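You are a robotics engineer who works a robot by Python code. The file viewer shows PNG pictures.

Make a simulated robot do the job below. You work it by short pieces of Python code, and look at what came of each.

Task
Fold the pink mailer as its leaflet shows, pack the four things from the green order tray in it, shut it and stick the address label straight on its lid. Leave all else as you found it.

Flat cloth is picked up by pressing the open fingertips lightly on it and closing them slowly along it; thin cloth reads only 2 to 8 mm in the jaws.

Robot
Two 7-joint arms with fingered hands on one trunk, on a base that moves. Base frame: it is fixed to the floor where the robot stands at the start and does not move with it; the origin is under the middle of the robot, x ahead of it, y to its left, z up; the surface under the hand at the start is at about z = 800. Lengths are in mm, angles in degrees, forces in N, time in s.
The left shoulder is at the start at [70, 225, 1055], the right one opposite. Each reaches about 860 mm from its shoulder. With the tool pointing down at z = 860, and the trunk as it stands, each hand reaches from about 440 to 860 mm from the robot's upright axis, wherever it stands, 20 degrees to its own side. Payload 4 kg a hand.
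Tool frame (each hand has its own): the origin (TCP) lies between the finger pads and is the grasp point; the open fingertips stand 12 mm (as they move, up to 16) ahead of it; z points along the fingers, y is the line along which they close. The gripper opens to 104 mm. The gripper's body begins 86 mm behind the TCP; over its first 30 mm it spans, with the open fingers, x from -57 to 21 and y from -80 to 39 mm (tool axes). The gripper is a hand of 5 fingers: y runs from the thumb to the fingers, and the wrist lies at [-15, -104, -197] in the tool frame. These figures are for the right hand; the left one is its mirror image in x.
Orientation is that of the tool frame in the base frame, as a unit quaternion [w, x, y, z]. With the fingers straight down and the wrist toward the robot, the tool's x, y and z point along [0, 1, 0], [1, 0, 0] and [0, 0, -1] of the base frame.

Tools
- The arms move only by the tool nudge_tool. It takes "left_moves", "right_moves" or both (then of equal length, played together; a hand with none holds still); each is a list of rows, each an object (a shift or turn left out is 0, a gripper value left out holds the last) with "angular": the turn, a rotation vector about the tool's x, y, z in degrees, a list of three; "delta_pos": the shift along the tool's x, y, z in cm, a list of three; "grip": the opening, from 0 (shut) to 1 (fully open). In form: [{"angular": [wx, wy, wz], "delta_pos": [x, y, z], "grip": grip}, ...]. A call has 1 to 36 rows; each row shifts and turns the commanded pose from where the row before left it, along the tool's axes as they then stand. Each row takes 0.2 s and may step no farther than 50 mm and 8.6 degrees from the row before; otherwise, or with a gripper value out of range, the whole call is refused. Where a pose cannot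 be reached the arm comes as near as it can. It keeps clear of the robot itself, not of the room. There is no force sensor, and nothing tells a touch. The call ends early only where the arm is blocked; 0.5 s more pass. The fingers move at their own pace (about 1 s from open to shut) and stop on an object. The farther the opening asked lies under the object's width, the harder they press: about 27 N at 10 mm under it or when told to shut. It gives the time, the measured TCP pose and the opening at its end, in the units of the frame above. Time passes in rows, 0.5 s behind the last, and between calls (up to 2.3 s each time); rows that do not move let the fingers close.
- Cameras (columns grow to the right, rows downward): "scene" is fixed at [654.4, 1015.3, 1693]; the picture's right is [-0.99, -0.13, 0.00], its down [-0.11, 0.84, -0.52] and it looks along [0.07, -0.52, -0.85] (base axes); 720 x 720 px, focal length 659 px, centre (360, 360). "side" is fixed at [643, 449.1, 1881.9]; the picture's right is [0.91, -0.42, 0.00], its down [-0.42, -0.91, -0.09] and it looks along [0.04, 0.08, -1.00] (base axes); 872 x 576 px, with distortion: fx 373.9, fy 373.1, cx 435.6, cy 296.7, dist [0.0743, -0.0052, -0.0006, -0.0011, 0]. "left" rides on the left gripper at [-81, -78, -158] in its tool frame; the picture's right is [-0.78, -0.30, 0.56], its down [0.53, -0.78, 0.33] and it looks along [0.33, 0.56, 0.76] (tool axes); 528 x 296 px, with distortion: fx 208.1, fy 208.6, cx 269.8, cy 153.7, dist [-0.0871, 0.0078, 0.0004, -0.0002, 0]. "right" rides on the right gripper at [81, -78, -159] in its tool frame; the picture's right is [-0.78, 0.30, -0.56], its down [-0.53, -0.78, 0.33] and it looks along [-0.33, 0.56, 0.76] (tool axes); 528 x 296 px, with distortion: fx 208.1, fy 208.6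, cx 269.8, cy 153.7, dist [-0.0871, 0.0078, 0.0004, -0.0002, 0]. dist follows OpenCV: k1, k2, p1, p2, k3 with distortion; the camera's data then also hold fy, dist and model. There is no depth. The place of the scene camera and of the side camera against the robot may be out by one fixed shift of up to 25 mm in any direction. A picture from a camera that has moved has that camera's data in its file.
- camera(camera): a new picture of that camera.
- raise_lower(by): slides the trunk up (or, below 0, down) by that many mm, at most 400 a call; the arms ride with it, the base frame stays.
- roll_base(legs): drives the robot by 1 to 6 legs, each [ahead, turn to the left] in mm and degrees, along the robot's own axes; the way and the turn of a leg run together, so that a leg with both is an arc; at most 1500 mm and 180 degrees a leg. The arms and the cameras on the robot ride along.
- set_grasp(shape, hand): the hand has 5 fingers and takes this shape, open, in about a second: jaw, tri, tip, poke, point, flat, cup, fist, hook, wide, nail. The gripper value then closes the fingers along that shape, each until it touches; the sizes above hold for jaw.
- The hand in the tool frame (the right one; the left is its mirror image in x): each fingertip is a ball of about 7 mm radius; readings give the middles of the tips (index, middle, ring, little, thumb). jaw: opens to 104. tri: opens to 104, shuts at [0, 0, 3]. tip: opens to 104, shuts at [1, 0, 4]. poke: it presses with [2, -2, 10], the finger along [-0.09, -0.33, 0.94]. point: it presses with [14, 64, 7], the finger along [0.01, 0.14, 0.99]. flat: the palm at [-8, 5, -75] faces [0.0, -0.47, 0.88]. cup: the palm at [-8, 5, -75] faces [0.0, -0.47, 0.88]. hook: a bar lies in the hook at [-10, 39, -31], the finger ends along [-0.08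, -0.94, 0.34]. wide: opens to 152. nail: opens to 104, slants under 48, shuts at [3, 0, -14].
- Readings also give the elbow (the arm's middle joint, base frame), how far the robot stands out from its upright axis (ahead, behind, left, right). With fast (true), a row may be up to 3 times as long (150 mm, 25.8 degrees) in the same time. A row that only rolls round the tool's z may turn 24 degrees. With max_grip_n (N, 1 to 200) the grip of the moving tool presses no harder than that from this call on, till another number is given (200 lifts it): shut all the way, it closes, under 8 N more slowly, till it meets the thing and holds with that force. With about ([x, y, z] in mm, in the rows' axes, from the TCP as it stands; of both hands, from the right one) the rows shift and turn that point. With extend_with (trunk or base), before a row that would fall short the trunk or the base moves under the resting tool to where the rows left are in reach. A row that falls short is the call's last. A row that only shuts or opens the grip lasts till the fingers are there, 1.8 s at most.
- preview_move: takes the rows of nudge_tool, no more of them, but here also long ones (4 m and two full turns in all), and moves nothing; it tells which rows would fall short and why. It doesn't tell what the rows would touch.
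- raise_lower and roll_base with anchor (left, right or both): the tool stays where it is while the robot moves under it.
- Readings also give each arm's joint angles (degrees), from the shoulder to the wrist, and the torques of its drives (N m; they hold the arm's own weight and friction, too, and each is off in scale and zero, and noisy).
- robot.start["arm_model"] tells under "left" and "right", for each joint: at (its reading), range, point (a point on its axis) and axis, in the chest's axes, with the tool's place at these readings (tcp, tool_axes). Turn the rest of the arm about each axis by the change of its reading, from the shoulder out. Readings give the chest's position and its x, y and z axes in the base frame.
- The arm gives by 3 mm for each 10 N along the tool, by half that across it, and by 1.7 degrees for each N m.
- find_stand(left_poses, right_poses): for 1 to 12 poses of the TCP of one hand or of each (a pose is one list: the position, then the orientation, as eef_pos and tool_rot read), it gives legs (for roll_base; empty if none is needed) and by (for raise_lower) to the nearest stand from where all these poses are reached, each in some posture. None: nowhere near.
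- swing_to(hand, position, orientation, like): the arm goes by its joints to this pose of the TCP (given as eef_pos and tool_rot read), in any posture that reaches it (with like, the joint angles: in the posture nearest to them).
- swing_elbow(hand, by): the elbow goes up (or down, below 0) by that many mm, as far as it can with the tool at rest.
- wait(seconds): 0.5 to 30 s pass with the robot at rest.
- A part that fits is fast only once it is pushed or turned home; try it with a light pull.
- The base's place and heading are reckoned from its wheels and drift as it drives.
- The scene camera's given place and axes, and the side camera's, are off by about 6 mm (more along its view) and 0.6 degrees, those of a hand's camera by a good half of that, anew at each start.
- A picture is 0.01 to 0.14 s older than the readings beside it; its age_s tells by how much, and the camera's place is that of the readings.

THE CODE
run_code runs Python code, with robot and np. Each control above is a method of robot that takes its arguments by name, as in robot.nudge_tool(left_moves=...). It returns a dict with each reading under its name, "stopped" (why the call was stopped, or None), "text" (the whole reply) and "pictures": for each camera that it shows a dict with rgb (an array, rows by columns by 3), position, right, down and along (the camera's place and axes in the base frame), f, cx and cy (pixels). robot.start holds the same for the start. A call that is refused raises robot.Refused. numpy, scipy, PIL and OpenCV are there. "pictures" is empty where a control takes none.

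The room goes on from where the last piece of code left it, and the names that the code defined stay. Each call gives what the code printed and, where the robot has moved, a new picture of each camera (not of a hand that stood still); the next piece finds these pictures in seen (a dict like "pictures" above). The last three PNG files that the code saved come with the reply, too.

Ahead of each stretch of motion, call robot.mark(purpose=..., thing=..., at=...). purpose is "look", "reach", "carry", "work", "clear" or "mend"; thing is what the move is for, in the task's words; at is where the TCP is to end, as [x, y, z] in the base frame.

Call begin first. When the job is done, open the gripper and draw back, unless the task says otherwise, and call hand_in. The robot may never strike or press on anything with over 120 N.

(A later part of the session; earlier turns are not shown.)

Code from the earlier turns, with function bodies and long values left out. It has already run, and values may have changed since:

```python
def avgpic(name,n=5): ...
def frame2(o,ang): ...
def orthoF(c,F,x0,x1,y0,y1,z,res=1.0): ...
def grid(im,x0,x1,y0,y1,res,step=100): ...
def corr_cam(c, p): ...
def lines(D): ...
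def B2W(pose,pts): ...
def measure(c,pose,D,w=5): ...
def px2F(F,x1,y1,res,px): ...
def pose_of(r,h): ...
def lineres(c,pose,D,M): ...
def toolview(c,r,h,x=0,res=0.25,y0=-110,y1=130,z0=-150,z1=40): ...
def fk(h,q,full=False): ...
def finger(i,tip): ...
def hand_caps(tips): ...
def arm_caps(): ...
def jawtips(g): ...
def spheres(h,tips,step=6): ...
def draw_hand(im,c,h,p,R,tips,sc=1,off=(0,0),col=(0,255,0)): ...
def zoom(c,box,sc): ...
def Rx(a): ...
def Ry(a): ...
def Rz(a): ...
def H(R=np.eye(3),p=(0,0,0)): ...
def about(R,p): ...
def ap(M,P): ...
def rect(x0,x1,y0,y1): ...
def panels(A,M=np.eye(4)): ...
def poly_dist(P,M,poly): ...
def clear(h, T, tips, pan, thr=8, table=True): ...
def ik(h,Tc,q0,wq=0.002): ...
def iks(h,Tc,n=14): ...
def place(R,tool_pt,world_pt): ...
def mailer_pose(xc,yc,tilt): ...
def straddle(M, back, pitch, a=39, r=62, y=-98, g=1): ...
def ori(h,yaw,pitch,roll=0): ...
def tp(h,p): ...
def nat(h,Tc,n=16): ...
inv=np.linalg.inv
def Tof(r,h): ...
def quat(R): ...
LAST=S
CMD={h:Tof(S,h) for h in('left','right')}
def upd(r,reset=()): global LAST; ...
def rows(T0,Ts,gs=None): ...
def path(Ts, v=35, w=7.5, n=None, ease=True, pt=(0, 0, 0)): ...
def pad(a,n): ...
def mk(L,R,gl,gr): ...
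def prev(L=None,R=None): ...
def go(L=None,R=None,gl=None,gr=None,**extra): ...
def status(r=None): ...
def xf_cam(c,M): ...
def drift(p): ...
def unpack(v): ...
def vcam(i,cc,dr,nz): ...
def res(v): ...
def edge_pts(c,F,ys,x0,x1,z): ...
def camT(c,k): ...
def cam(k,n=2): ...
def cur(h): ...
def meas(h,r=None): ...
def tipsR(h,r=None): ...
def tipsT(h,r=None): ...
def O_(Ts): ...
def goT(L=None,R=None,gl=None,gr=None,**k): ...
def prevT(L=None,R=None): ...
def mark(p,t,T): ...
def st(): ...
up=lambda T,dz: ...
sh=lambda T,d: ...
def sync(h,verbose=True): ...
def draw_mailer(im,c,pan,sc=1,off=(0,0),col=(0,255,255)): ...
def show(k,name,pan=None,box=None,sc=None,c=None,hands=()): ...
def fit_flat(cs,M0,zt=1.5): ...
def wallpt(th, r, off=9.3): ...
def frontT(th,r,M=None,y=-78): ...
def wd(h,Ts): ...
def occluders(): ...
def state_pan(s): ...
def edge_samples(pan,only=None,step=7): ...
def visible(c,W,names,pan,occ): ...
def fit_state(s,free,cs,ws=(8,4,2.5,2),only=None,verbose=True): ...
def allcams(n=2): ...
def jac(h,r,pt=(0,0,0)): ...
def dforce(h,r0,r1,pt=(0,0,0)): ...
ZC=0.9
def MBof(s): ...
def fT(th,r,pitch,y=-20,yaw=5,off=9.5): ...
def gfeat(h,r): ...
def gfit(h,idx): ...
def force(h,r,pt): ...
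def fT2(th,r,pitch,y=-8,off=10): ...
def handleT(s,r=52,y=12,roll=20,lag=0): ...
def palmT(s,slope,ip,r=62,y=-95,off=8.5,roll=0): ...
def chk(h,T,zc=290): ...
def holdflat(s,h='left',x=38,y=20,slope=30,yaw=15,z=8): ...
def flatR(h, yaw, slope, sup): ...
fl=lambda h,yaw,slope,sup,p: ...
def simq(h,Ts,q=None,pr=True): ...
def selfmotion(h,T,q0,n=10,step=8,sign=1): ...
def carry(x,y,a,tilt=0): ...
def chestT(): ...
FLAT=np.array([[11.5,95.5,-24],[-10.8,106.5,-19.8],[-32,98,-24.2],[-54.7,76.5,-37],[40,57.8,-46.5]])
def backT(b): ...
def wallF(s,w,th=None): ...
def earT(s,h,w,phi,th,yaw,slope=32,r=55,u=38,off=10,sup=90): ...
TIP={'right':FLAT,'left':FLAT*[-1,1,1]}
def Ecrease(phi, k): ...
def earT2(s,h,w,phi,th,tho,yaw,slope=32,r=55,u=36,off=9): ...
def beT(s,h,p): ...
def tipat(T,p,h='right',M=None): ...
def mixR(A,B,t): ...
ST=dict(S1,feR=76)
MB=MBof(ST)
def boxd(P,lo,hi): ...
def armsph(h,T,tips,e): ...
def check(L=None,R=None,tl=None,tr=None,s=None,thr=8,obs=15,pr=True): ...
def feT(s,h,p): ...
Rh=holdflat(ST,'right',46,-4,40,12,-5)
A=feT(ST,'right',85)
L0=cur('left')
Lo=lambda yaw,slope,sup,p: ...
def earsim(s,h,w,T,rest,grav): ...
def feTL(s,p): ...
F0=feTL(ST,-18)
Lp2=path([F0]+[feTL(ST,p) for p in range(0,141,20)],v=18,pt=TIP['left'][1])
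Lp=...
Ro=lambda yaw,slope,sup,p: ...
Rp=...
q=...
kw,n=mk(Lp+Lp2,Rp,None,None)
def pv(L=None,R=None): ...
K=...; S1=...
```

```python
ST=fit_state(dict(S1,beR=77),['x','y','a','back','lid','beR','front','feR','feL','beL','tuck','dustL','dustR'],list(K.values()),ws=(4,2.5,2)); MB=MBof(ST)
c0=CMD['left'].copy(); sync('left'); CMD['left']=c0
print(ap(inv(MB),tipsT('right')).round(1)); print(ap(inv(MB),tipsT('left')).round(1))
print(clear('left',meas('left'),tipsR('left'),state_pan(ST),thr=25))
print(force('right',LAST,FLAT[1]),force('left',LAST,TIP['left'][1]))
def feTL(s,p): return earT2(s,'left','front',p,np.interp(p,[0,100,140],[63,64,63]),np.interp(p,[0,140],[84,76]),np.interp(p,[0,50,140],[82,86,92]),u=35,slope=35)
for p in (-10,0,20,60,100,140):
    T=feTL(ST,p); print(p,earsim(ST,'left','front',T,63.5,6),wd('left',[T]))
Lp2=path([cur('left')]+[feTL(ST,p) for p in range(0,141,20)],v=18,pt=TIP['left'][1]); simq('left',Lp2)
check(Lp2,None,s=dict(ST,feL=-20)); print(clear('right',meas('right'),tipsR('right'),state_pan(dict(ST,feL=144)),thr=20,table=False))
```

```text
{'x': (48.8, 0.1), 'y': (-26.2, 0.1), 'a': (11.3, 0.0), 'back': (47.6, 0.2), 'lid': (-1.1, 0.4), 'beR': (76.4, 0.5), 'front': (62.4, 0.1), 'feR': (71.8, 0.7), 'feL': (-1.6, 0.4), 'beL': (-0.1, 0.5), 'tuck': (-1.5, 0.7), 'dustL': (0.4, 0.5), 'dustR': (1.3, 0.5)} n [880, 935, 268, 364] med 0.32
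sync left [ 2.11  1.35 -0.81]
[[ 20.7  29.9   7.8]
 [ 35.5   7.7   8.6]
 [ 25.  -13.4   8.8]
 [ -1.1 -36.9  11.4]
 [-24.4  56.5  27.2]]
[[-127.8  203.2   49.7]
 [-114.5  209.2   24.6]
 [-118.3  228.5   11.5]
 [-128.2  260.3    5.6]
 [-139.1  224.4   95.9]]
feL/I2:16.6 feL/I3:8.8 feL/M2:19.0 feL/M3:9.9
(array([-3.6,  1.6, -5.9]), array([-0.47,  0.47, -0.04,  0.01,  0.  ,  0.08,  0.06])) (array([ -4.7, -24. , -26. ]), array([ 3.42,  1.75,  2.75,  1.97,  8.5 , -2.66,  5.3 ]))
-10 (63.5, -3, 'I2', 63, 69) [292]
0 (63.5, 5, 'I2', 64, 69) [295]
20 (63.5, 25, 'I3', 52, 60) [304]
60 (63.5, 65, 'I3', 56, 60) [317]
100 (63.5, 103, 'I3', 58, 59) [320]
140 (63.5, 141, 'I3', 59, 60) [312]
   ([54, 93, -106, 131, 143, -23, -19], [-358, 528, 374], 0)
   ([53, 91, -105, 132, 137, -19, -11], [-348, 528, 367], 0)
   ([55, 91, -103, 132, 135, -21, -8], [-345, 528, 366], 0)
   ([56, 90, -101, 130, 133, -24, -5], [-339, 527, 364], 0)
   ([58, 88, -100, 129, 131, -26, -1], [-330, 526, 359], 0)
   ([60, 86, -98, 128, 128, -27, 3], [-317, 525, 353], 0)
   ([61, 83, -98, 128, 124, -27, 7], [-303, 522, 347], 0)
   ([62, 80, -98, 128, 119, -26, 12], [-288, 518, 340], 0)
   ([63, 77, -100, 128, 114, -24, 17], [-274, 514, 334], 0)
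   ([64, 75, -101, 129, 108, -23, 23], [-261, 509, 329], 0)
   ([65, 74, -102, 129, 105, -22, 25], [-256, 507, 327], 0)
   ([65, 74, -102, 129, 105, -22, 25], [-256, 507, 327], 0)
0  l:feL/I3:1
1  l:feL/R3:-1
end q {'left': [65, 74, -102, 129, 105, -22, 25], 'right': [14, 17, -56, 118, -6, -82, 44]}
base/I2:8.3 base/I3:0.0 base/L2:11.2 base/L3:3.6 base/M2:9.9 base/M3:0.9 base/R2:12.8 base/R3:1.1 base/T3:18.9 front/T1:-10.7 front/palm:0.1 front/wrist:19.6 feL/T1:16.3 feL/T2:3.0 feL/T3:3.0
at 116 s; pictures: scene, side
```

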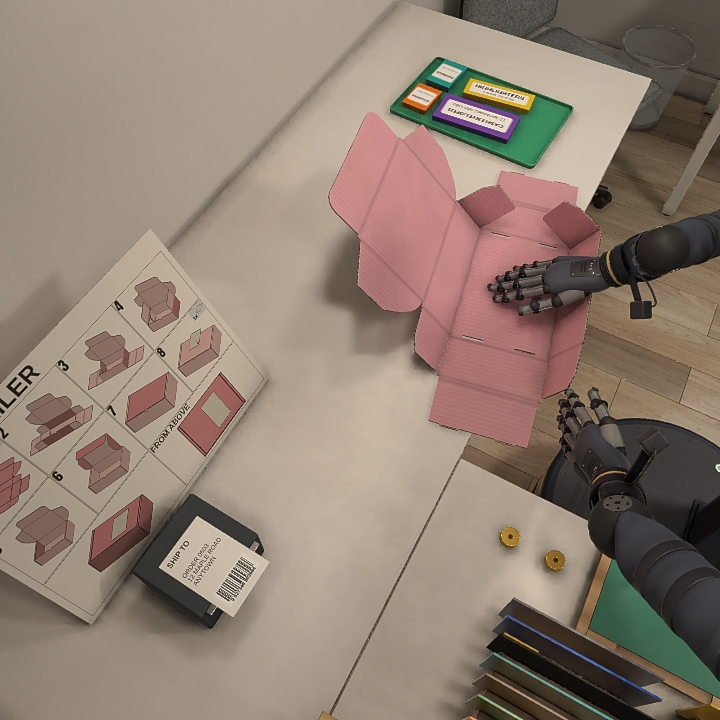

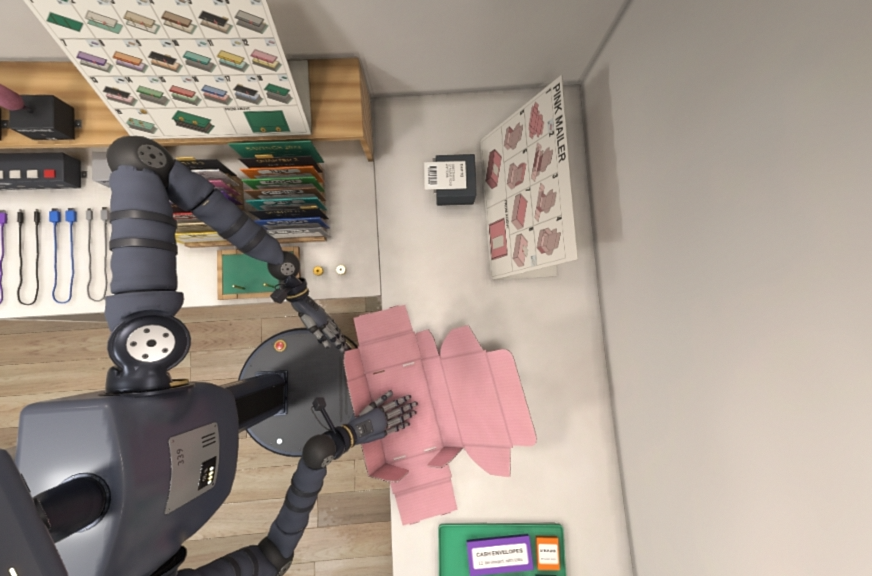

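```python
Lp2=path([cur('left'),feTL(ST,-8)]+[feTL(ST,p) for p in (10,30,50,70,90,110,125,138)],v=18,pt=TIP['left'][1])
if pv(Lp2):
    mark('work','pink mailer: left front ear',Lp2[-1])
    goT(L=Lp2); st()
    K=allcams()
    S1=fit_state(dict(ST,feL=138),['x','y','a','back','beR','front','feR','feL'],list(K.values()),ws=(8,4,2.5,2))
    pan=state_pan(S1)
    show('side','a.png',pan,c=K['side'],sc=2.5); show('scene','b.png',pan,c=K['scene'],sc=2.5)
```

```text
left T [-130.5   78.8   75.7] err [-2.3  0.5  0.1] rot [-0.1  0.1  0.1] w 96.1 q [66, 74, -105, 130, 106, -21, 23] elb [-256.  509.  330.]
   tips [[-10.7, 94.4, -24.6], [11.2, 105.9, -19.3], [32.7, 97.9, -24.2], [54.8, 75.4, -36.3], [-40.5, 56.6, -46.9]] 
   inT [[-38.4, 44.7, 74.5], [-29.2, 49.2, 51.3], [-31.5, 69.0, 39.0], [-42.3, 100.6, 33.9], [-62.0, 58.7, 119.9]] tq [11.89, 3.15, 6.46, 4.01, 0.08, 0.57, -0.35]
right T [-25.8 -27.6 -21.4] err [4.1 0.7 8. ] rot [ 0.6 -2.4 -0.7] w 0.0 q [13, 17, -57, 119, -9, -81, 45] elb [-278. -333.   70.]
   tips [[11.8, 97.7, -26.1], [-10.9, 107.0, -19.8], [-32.0, 95.8, -22.5], [-55.0, 73.0, -32.8], [40.6, 55.8, -48.0]] 
   inT [[62.7, 8.3, 14.0], [78.1, -11.1, 8.6], [72.5, -34.4, 10.2], [55.6, -62.8, 18.3], [12.9, 24.8, 31.7]] tq [3.69, -0.25, -0.36, 1.83, 1.33, -0.26, 0.06]
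t 118.8 chest [-431.2  -26.5  381.5]
{'x': (53.4, 0.1), 'y': (-34.9, 0.1), 'a': (18.3, 0.0), 'back': (47.7, 0.1), 'beR': (75.4, 0.5), 'front': (53.4, 0.1), 'feR': (255.8, 1.7), 'feL': (115.5, 0.2)} n [772, 852, 296, 323] med 0.3
at 119 s; pictures: scene, left, side, a.png, b.png
```

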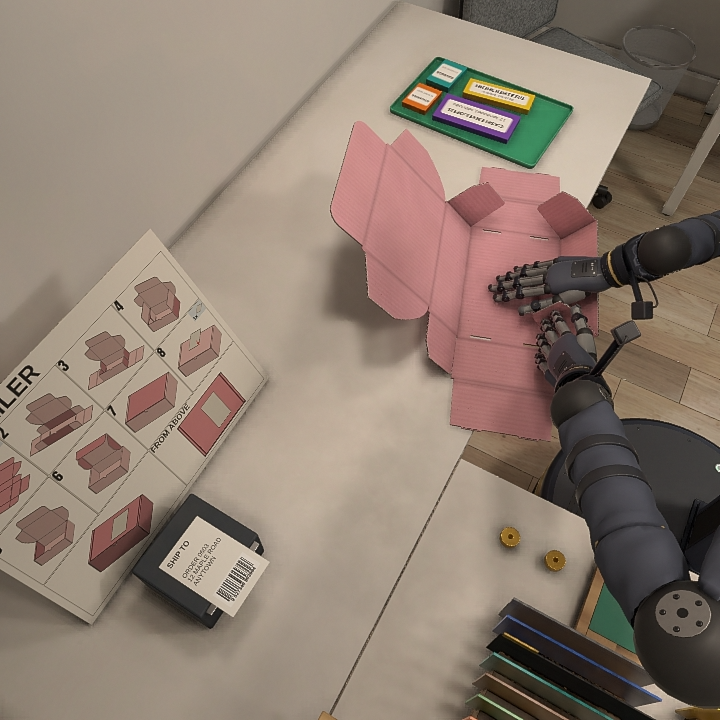

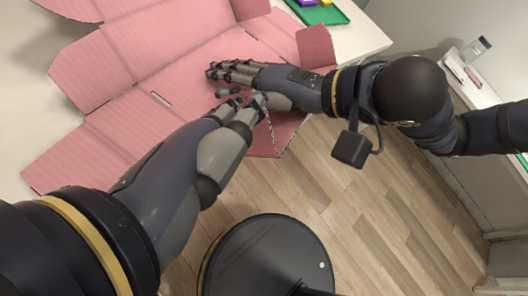

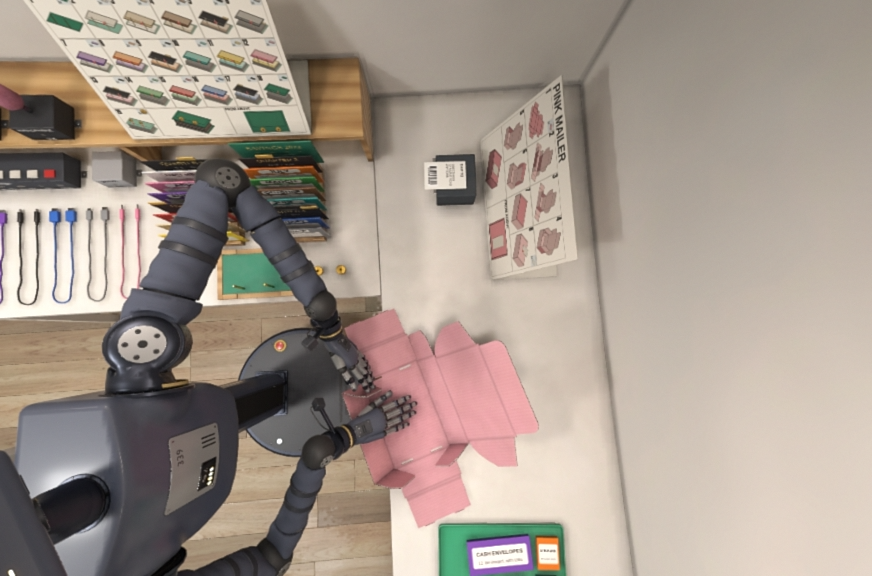

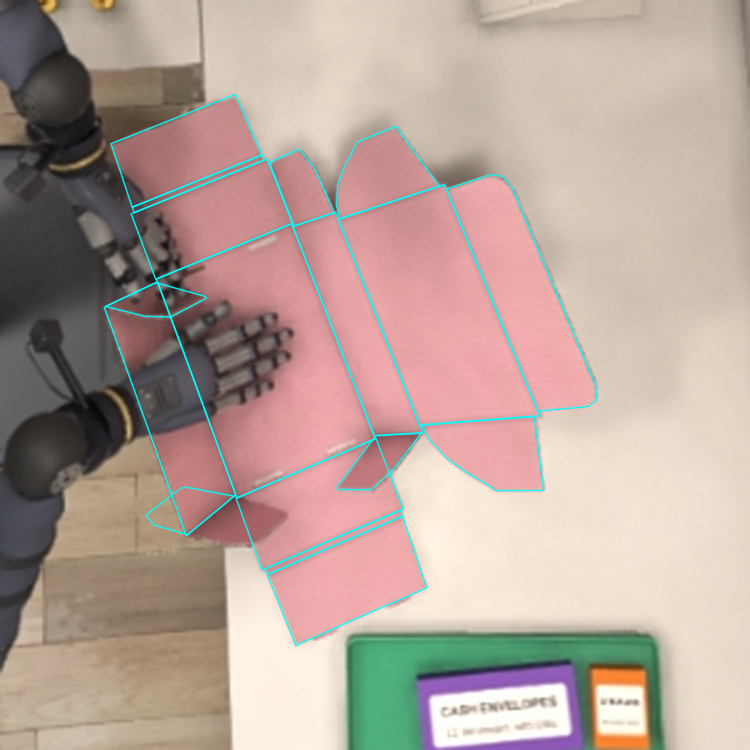

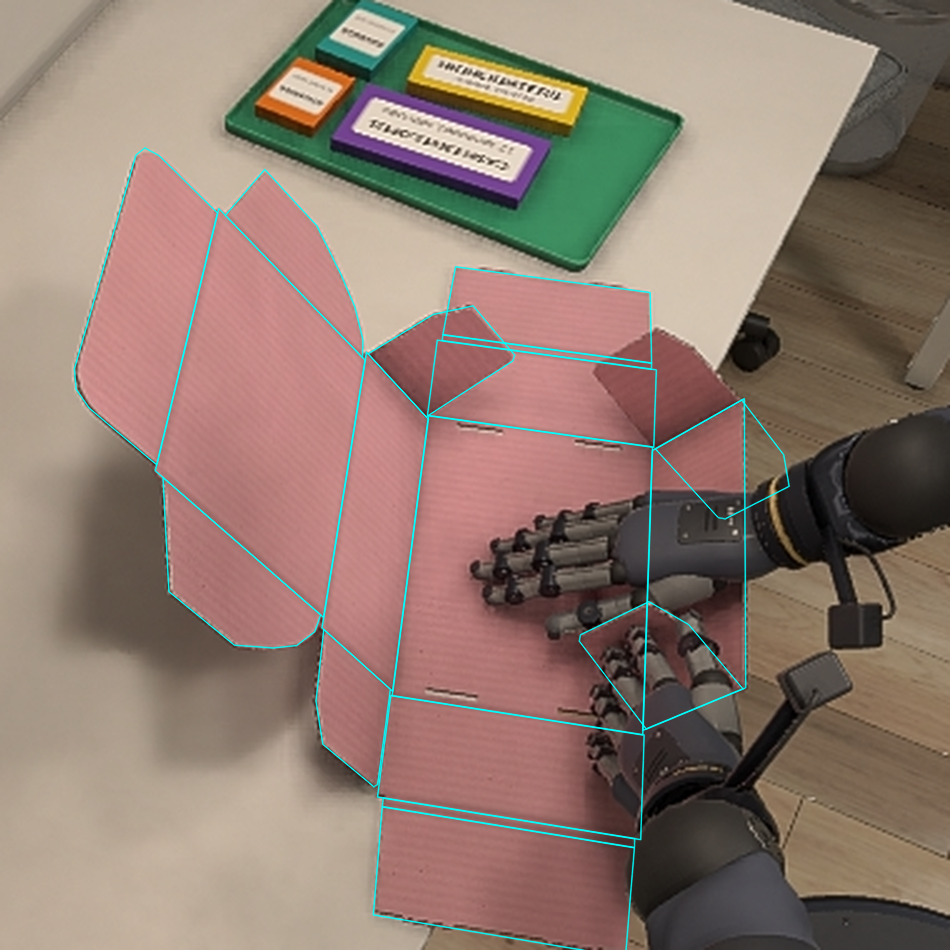

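```python
ST=fit_state(dict(S1,feR=72),['x','y','a','back','beR','front','feR','feL','z','pitch','roll'],list(K.values()),ws=(3,2.5,2)); MB=MBof(dict(ST,z=ZC,pitch=0,roll=0))
print(clear('right',meas('right'),FLAT,state_pan(ST),thr=12,table=False)); print(clear('left',meas('left'),FLAT,state_pan(ST),thr=8,table=False))
print(ap(inv(MB)@meas('right'),FLAT).round(1))
show('right','a.png',None,c=K['right'],sc=2.5); show('left','b.png',None,c=K['left'],box=(170,30,370,170),sc=6); show('scene','c.png',None,c=K['scene'],box=(470,240,630,380),sc=7)
```

```text
{'x': (53.6, 0.1), 'y': (-35.1, 0.1), 'a': (18.4, 0.0), 'back': (47.8, 0.1), 'beR': (75.4, 0.5), 'front': (52.8, 0.2), 'feR': (70.6, 0.7), 'feL': (115.0, 0.2), 'z': (0.6, 0.2), 'pitch': (-0.1, 0.1), 'roll': (0.0, 0.0)} n [786, 872, 314, 317] med 0.28
base/I2:11.4 base/I3:3.3 base/M2:10.1 base/M3:0.2 base/R3:3.8 front/T1:1.4 front/palm:10.4
feL/I3:0.0 feL/M3:-0.0
[[ 20.3  38.2  10.8]
 [ 30.3  15.2   7.7]
 [ 20.2  -5.4  11.2]
 [ -3.7 -26.7  21.9]
 [-17.6  69.   29.5]]
at 119 s; pictures: a.png, b.png, c.png
```

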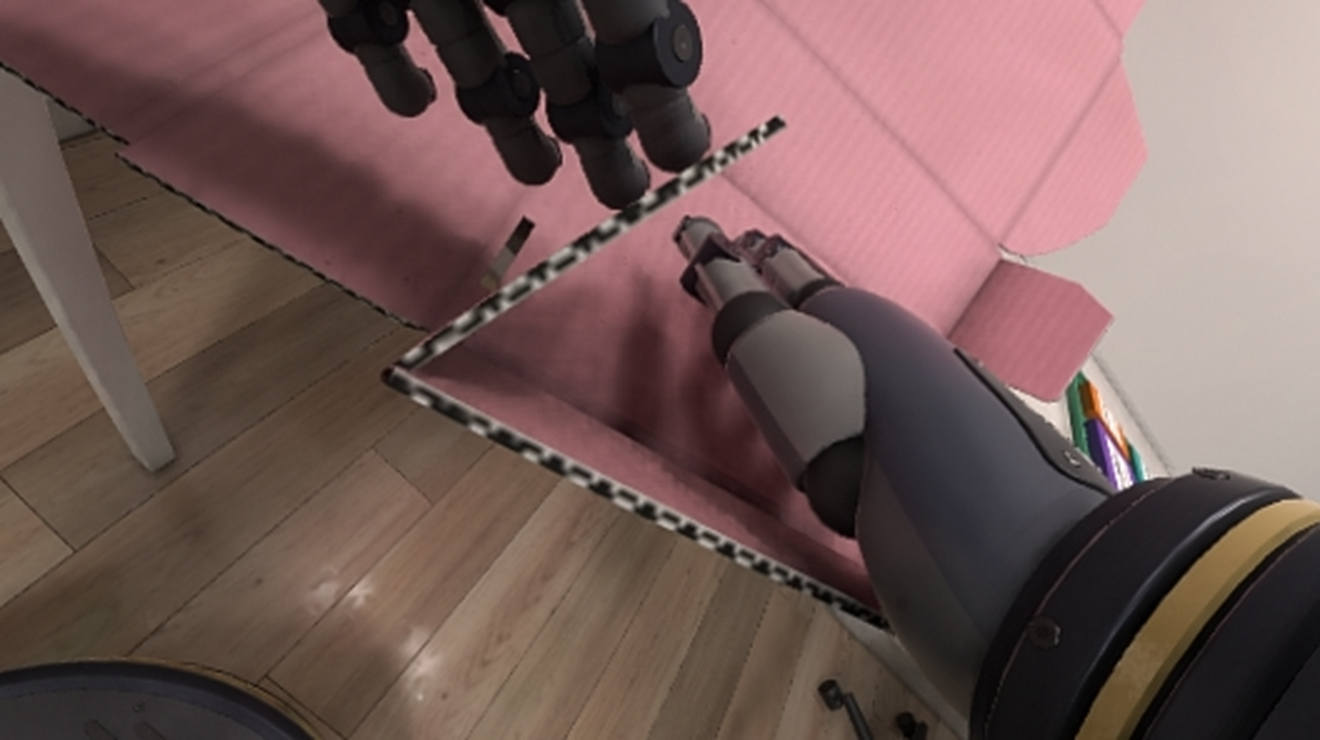

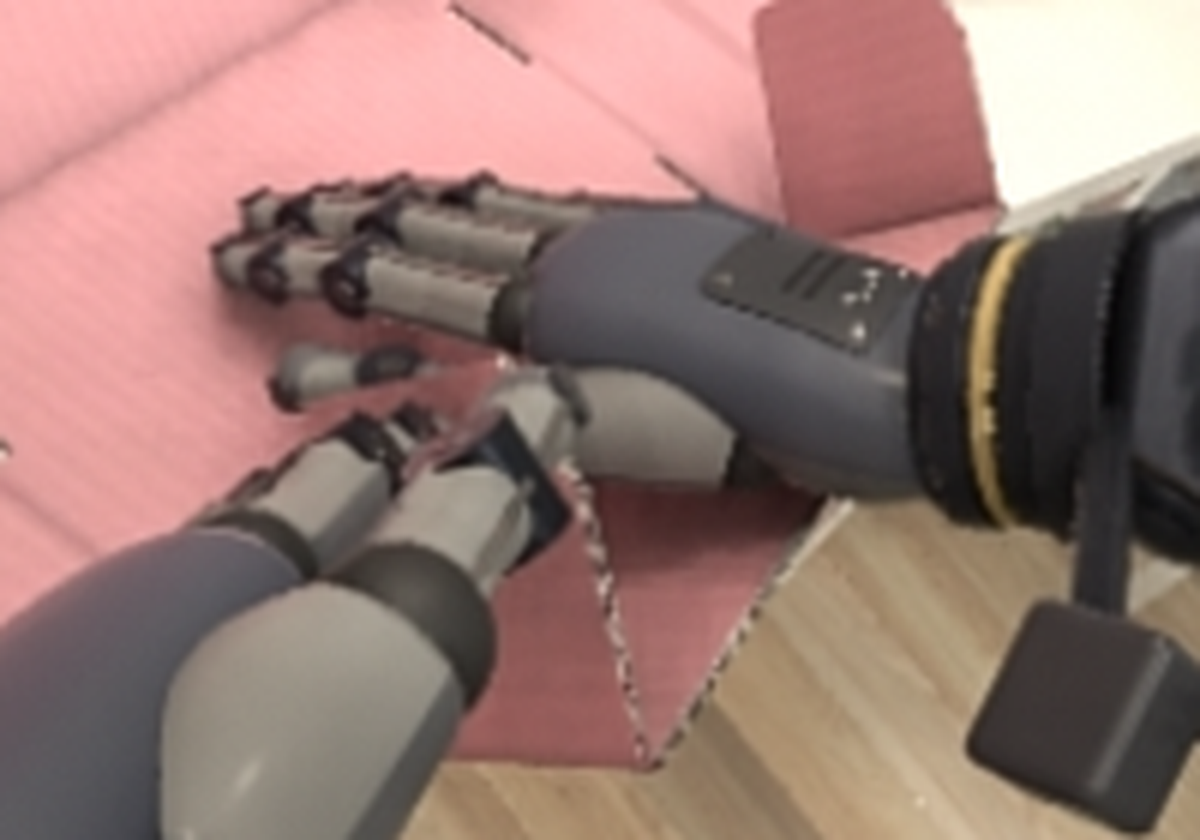

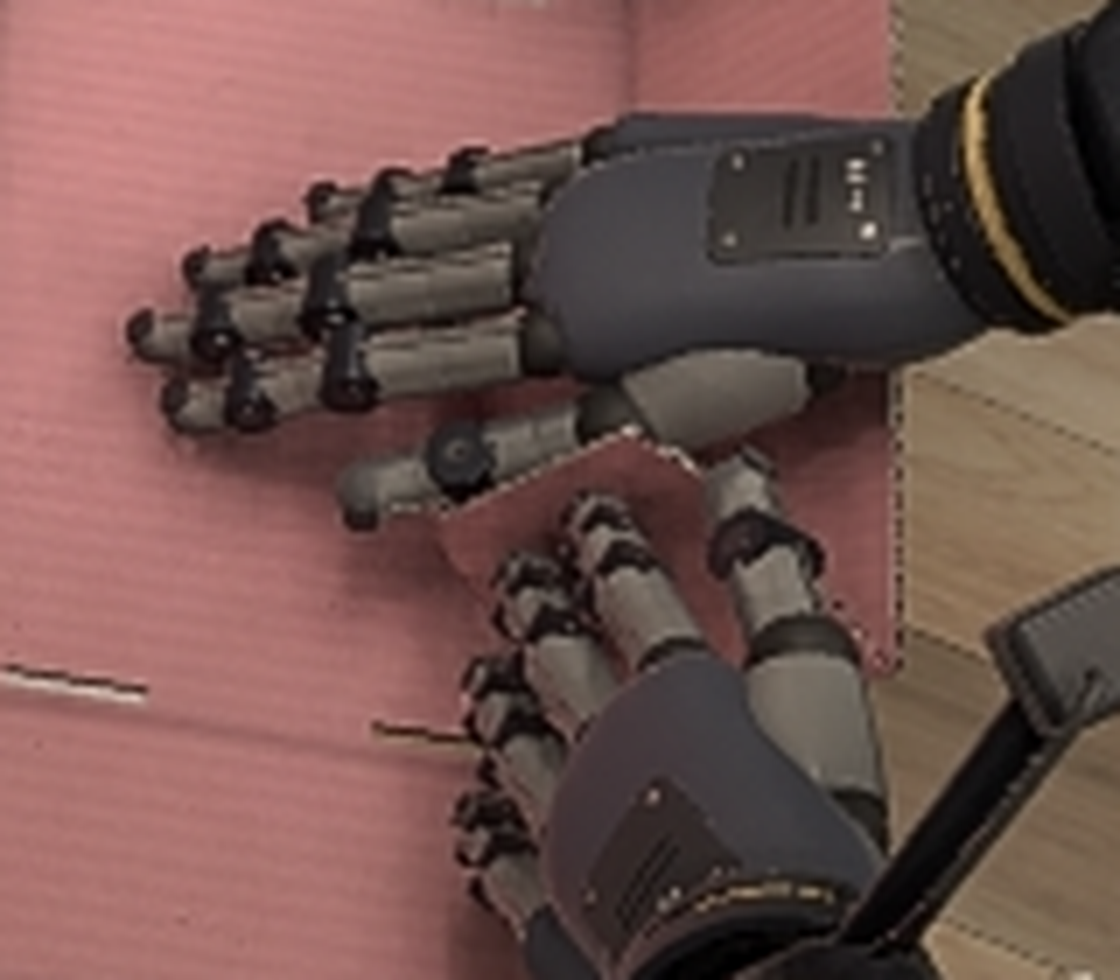

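```python
for k in ('z','pitch','roll'): ST.pop(k,None)
for sup in (0,6,9,12,15): print(sup,ap(fl('right',14,38,sup,(0,0,0))@H(Rx(2.4),(0,0,0)),FLAT)[:,2].round(1), ap(fl('right',14,38,sup,(0,0,0))@H(Rx(-2.4),(0,0,0)),FLAT)[:,2].round(1))
SD=dict(ST,x=30,y=-17,a=-1,feL=55)
def hold2(s,h,x,y,yaw=14,slope=38,sup=11,z=-6): return MBof(s)@fl(h,yaw,slope,sup,(x,y,z))
R0=cur('right'); Rh1=hold2(ST,'right',44,-26); Rh2=hold2(SD,'right',44,-26)
def feTL(s,p,th=55): return earT2(s,'left','front',p,th,np.interp(p,[0,140],[80,72]),np.interp(p,[0,50,140],[80,84,92]),u=34,slope=35)
Lp=path([cur('left'),feTL(ST,85),feTL(ST,55),sh(feTL(SD,25),(-5,0,3))],v=24,pt=TIP['left'][1])
Rp=[R0]*4+path([R0,sh(R0,(0,-3,24)),sh(Rh1,(0,3,25)),Rh1],v=20,w=7,pt=FLAT[1])+[Rh1]+path([Rh1,Rh2],w=4.5,pt=FLAT[1])
print(len(Lp),len(Rp)); check(Lp,Rp,s=[dict(ST,feL=55)]*(len(Rp)-4)+[dict(SD,a=9,x=42,y=-26)]*2+[SD]); print(pv(Lp,Rp))
print(clear('right',up(Rh2,13),FLAT,state_pan(dict(SD,feL=144)),thr=25,table=False))
```

```text
0 [-0.7 -4.4 -0.4 11.4 20. ] [ 7.1  4.3  7.6 17.5 24.5]
6 [ 1.2 -4.4 -2.1  7.8 24.2] [ 8.9  4.3  5.9 13.9 28.7]
9 [ 2.1 -4.4 -3.   6.1 26.4] [ 9.8  4.3  5.  12.1 30.9]
12 [ 3.1 -4.3 -3.8  4.3 28.6] [10.8  4.3  4.1 10.4 33. ]
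15 [ 4.  -4.3 -4.6  2.7 30.7] [11.7  4.3  3.3  8.7 35.2]
7 17
0  l:feL/R1:-8 r:table/M3:-7 r:base/M3:-7 r:front/T1:-3
1  l:feL/M2:-8 r:table/M3:-7 r:base/M3:-7 r:front/T1:-3
2  l:feL/I2:-7 r:table/M3:-7 r:base/M3:-7 r:front/T1:-3
3  l:feL/I3:2 r:table/M3:-7 r:base/M3:-7 r:front/T1:-3
4  r:table/M3:2 r:base/M3:-0 r:front/T1:5
8  r:table/R3:-3 r:base/R3:-5
9  r:table/R3:-8 r:base/M3:-8 r:front/wrist:5
10  r:table/R3:-8 r:base/M3:-8 r:front/wrist:5
11  r:table/R3:-8 r:base/M3:-8 r:front/T1:4
12  r:table/R3:-8 r:base/M3:-8 r:front/T1:-1
13  r:table/R3:-8 r:base/M3:-8 r:front/wrist:5
14  r:table/R3:-8 r:base/M3:-8 r:front/T1:0
15  r:table/R3:-8 r:base/M3:-8 r:front/wrist:4
16  r:table/R3:-8 r:base/M3:-8 r:front/wrist:5
end q {'left': [67, 90, -109, 120, 143, -39, -23], 'right': [5, 17, -49, 120, -10, -76, 50]}
True
base/I2:14.0 base/I3:5.9 base/L1:22.3 base/L2:13.6 base/L3:7.2 base/M1:24.9 base/M2:9.3 base/M3:-0.8 base/R1:24.6 base/R2:10.0 base/R3:-0.3 front/T1:14.4 front/palm:19.4 front/wrist:17.5
at 119 s; pictures: scene, side
```

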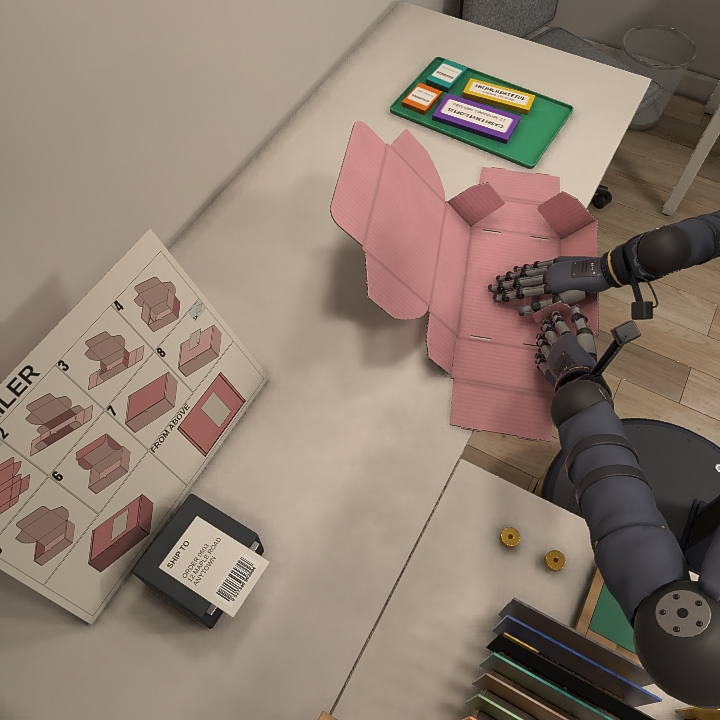

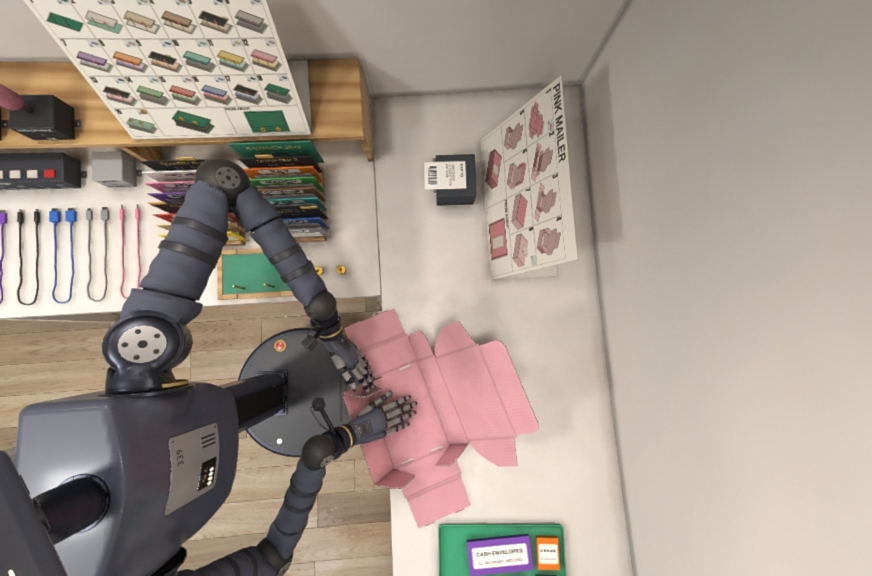

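```python
mark('mend','pink mailer: take a firmer hold and square it',Rp[-1])
goT(L=Lp,R=Rp); st()
K=allcams()
def refit(s,free,ws=(8,4,2.5,2),**g):
    s=dict(s,**g); s=fit_state(s,['x','y','a'],[K['side'],K['scene']],ws=(16,10,6),only=['base','outL','outR','inL','inR','lid','tuck'],verbose=False) if ws[0]>8 else s
    return fit_state(s,['x','y','a']+free,list(K.values()),ws=[w for w in ws if w<=8])
S1=refit(SD,['back','front','feL'],ws=(16,6,4,2.5,2))
pan=state_pan(S1)
show('side','a.png',pan,c=K['side'],sc=2.5)
```

```text
left T [-162.8  197.    68.5] err [-2.5  0.4  1.7] rot [-0.1  0.   0.4] w 96.1 q [62, 91, -104, 121, 143, -39, -23] elb [-338.  528.  369.]
   tips [[-11.5, 95.7, -25.6], [11.2, 106.5, -19.9], [32.7, 97.9, -24.2], [54.8, 75.4, -36.3], [-40.5, 56.6, -46.9]] 
   inT [[-70.7, 158.7, 66.2], [-63.0, 162.4, 41.9], [-65.7, 181.7, 28.7], [-75.5, 213.4, 22.6], [-93.6, 176.0, 111.0]] tq [8.05, 7.26, 6.41, 2.84, 0.47, -0.14, -0.33]
right T [-27. -40. -24.] err [5.1 0.2 7.4] rot [ 0.1 -2.3  0. ] w 96.1 q [5, 17, -49, 121, -12, -75, 50] elb [-327. -335.   64.]
   tips [[10.9, 96.1, -24.4], [-13.7, 108.4, -22.1], [-32.8, 99.3, -24.9], [-55.8, 76.6, -37.1], [40.6, 55.8, -48.0]] 
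   inT [[64.2, -23.9, 13.0], [79.4, -46.6, 8.7], [72.3, -66.7, 7.5], [51.2, -93.4, 13.4], [18.6, -2.3, 35.8]] tq [0.5, -0.05, -1.52, 1.45, 1.68, -1.04, 0.36]
t 123.1 chest [-430.8  -26.4  381.5]
{'x': (38.5, 0.1), 'y': (-35.6, 0.1), 'a': (16.8, 0.0), 'back': (48.1, 0.1), 'front': (54.7, 0.1), 'feL': (54.4, 0.2)} n [850, 921, 330, 351] med 0.29
at 123 s; pictures: scene, right, left, side, a.png
```

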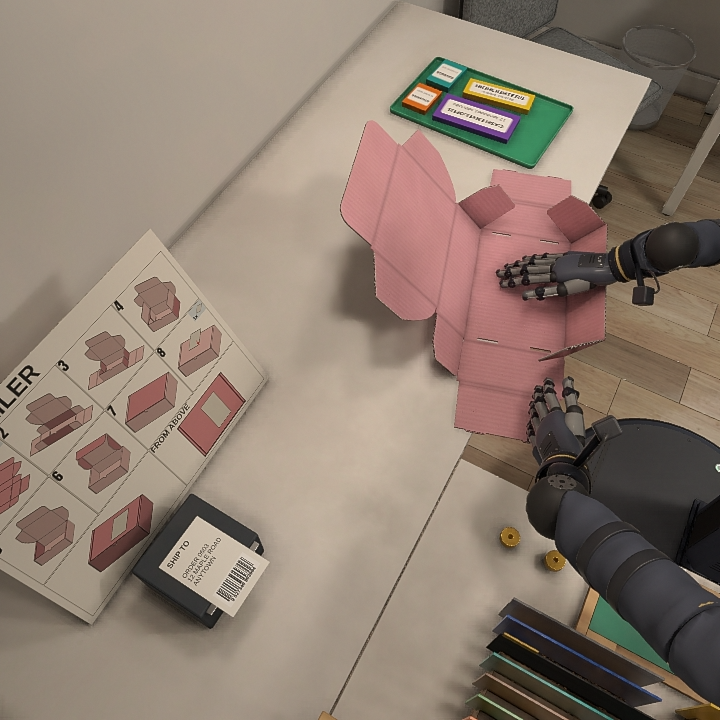

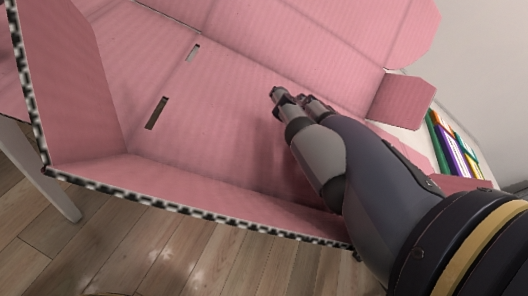

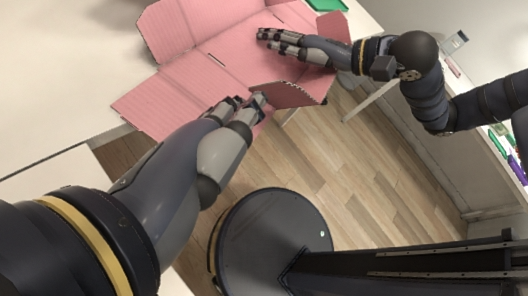

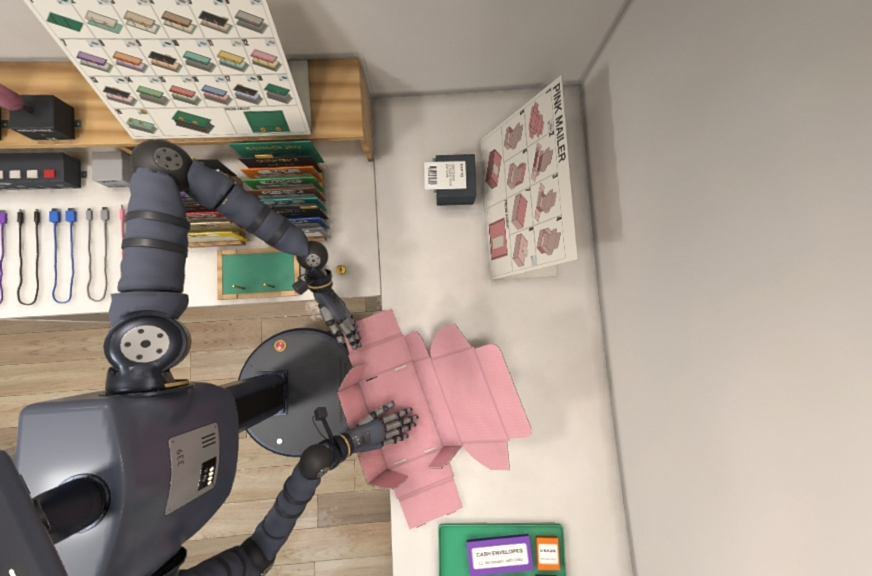

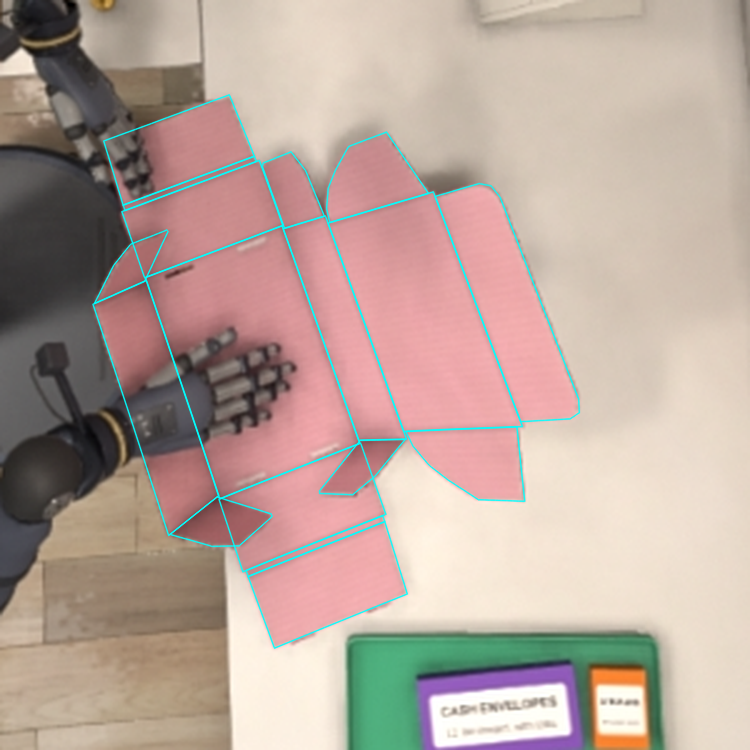

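```python
ST=S1; MB=MBof(ST)
print(clear('right',meas('right'),FLAT,state_pan(dict(ST,feL=144)),thr=15,table=False)); print(ap(inv(MB),tipsT('right')).round())
def feTL(s,p,th=54): return earT2(s,'left','front',p,th,np.interp(p,[0,140],[80,72]),np.interp(p,[40,140],[88,94]),u=34,slope=35)
Lp=path([cur('left')]+[feTL(ST,p) for p in (50,70,90,110,127,143)],v=19,pt=TIP['left'][1])
for p in (60,100,143): print(earsim(ST,'left','front',feTL(ST,p),54,0))
check(Lp,None); simq('left',Lp); print(wd('left',Lp))
```

```text
base/I2:11.6 base/I3:4.0 base/L2:10.6 base/L3:4.8 base/M2:7.4 base/M3:-2.1 base/R2:7.9 base/R3:-1.9 front/T1:1.1 front/palm:-1.0 front/wrist:14.8
[[ 28.   4.  12.]
 [ 36. -22.   8.]
 [ 23. -39.   7.]
 [ -5. -59.  13.]
 [ -9.  38.  35.]]
(54, 65, 'I3', 58, 58)
(54, 102, 'I3', 60, 59)
(54, 142, 'M3', 56, 34)
8  LR T3/cam:26
9  LR T3/cam:22
end q {'left': [57, 72, -101, 138, 55, -18, 69], 'right': [5, 17, -49, 120, -10, -76, 50]}
   ([62, 91, -105, 123, 141, -35, -21], [-341, 527, 370], 0)
   ([60, 91, -106, 129, 136, -27, -16], [-343, 527, 370], 0)
   ([59, 90, -107, 133, 129, -20, -7], [-340, 527, 368], 0)
   ([59, 89, -108, 137, 112, -13, 10], [-334, 527, 364], 0)
   ([60, 87, -107, 138, 102, -14, 22], [-323, 525, 359], 0)
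   ([62, 84, -107, 138, 93, -14, 33], [-307, 523, 352], 0)
   ([63, 80, -106, 137, 82, -15, 44], [-289, 518, 343], 0)
   ([62, 77, -105, 138, 70, -16, 56], [-272, 513, 333], 0)
   ([59, 74, -102, 138, 59, -18, 66], [-259, 507, 320], 0)
   ([57, 72, -101, 138, 55, -18, 69], [-255, 504, 313], 0)
   ([57, 72, -101, 138, 55, -18, 69], [-255, 504, 313], 0)
[340, 314, 292, 272, 270, 271, 272, 271, 271, 271]
at 123 s; pictures: none, as the robot has not moved
```

```python
def feTL(s,p,th=54): return earT2(s,'left','front',p,th,np.interp(p,[0,140],[82,78]),np.interp(p,[40,140],[100,108]),u=32,slope=37)
Lp=path([cur('left')]+[feTL(ST,p) for p in (50,70,90,110,127,143)],v=19,pt=TIP['left'][1])
for p in (60,100,143): print(earsim(ST,'left','front',feTL(ST,p),54,0))
check(Lp,None); simq('left',Lp); print(wd('left',Lp))
if pv(Lp):
    mark('work','pink mailer: left front ear',Lp[-1])
    goT(L=Lp); st()
    K=allcams()
    S1=refit(ST,['back','front','feL'],ws=(16,8,4,2.5,2),feL=138)
    show('side','a.png',state_pan(S1),c=K['side'],sc=2.5); show('right','b.png',state_pan(S1),c=K['right'],sc=2)
```

```text
(54, 65, 'I3', 58, 56)
(54, 102, 'I3', 61, 56)
(54, 142, 'M3', 56, 32)
end q {'left': [70, 69, -103, 129, 104, -33, 28], 'right': [5, 17, -49, 120, -10, -76, 50]}
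   ([62, 90, -104, 122, 140, -37, -19], [-337, 527, 368], 0)
   ([63, 89, -104, 126, 133, -34, -11], [-333, 527, 366], 0)
   ([63, 88, -104, 129, 126, -33, -1], [-326, 526, 363], 0)
   ([65, 86, -103, 132, 119, -32, 8], [-317, 525, 360], 0)
   ([66, 84, -102, 131, 117, -34, 12], [-303, 522, 355], 0)
   ([68, 80, -101, 130, 115, -35, 16], [-285, 518, 350], 0)
   ([69, 77, -101, 130, 112, -35, 19], [-266, 513, 344], 0)
   ([70, 74, -102, 129, 109, -34, 23], [-249, 507, 339], 0)
   ([70, 70, -102, 129, 106, -34, 26], [-232, 499, 333], 0)
   ([70, 69, -103, 129, 104, -33, 28], [-227, 497, 331], 0)
   ([70, 69, -103, 129, 104, -33, 28], [-227, 497, 331], 0)
[344, 326, 312, 301, 304, 308, 312, 313, 314, 314]
left T [-145.    70.8   83.4] err [0.2 1.1 1. ] rot [ 0.3 -0.   0.1] w 0.0 q [72, 69, -104, 130, 104, -33, 28] elb [-225.  498.  332.]
   tips [[-12.5, 96.0, -24.5], [11.4, 106.7, -19.0], [32.7, 97.9, -24.2], [54.8, 75.4, -36.3], [-40.5, 56.6, -46.9]] 
   inT [[-59.4, 20.0, 74.8], [-51.0, 26.8, 50.4], [-50.7, 48.3, 40.6], [-56.1, 81.6, 38.9], [-79.3, 35.4, 121.8]] tq [11.74, 2.82, 6.76, 3.93, 0.09, 0.68, -0.32]
right T [-27.4 -39.9 -22.8] err [4.6 0.3 8.6] rot [ 0.  -2.9 -0. ] w 96.1 q [5, 17, -50, 121, -12, -75, 51] elb [-324. -335.   64.]
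   tips [[10.9, 96.1, -24.4], [-11.2, 106.5, -19.3], [-31.7, 97.3, -23.6], [-55.8, 76.6, -37.1], [40.6, 55.8, -48.0]] 
   inT [[63.5, -23.9, 15.0], [76.8, -43.9, 8.2], [69.6, -65.6, 8.2], [50.3, -93.4, 15.3], [17.7, -2.3, 37.3]] tq [0.14, 1.13, -1.65, 0.46, 2.16, -1.31, 0.28]
t 125.6 chest [-430.9  -25.2  380.7]
{'x': (37.0, 0.1), 'y': (-35.2, 0.1), 'a': (16.9, 0.0), 'back': (48.1, 0.1), 'front': (55.0, 0.1), 'feL': (138.6, 0.2)} n [771, 856, 192, 299] med 0.3
at 126 s; pictures: scene, left, side, a.png, b.png
```

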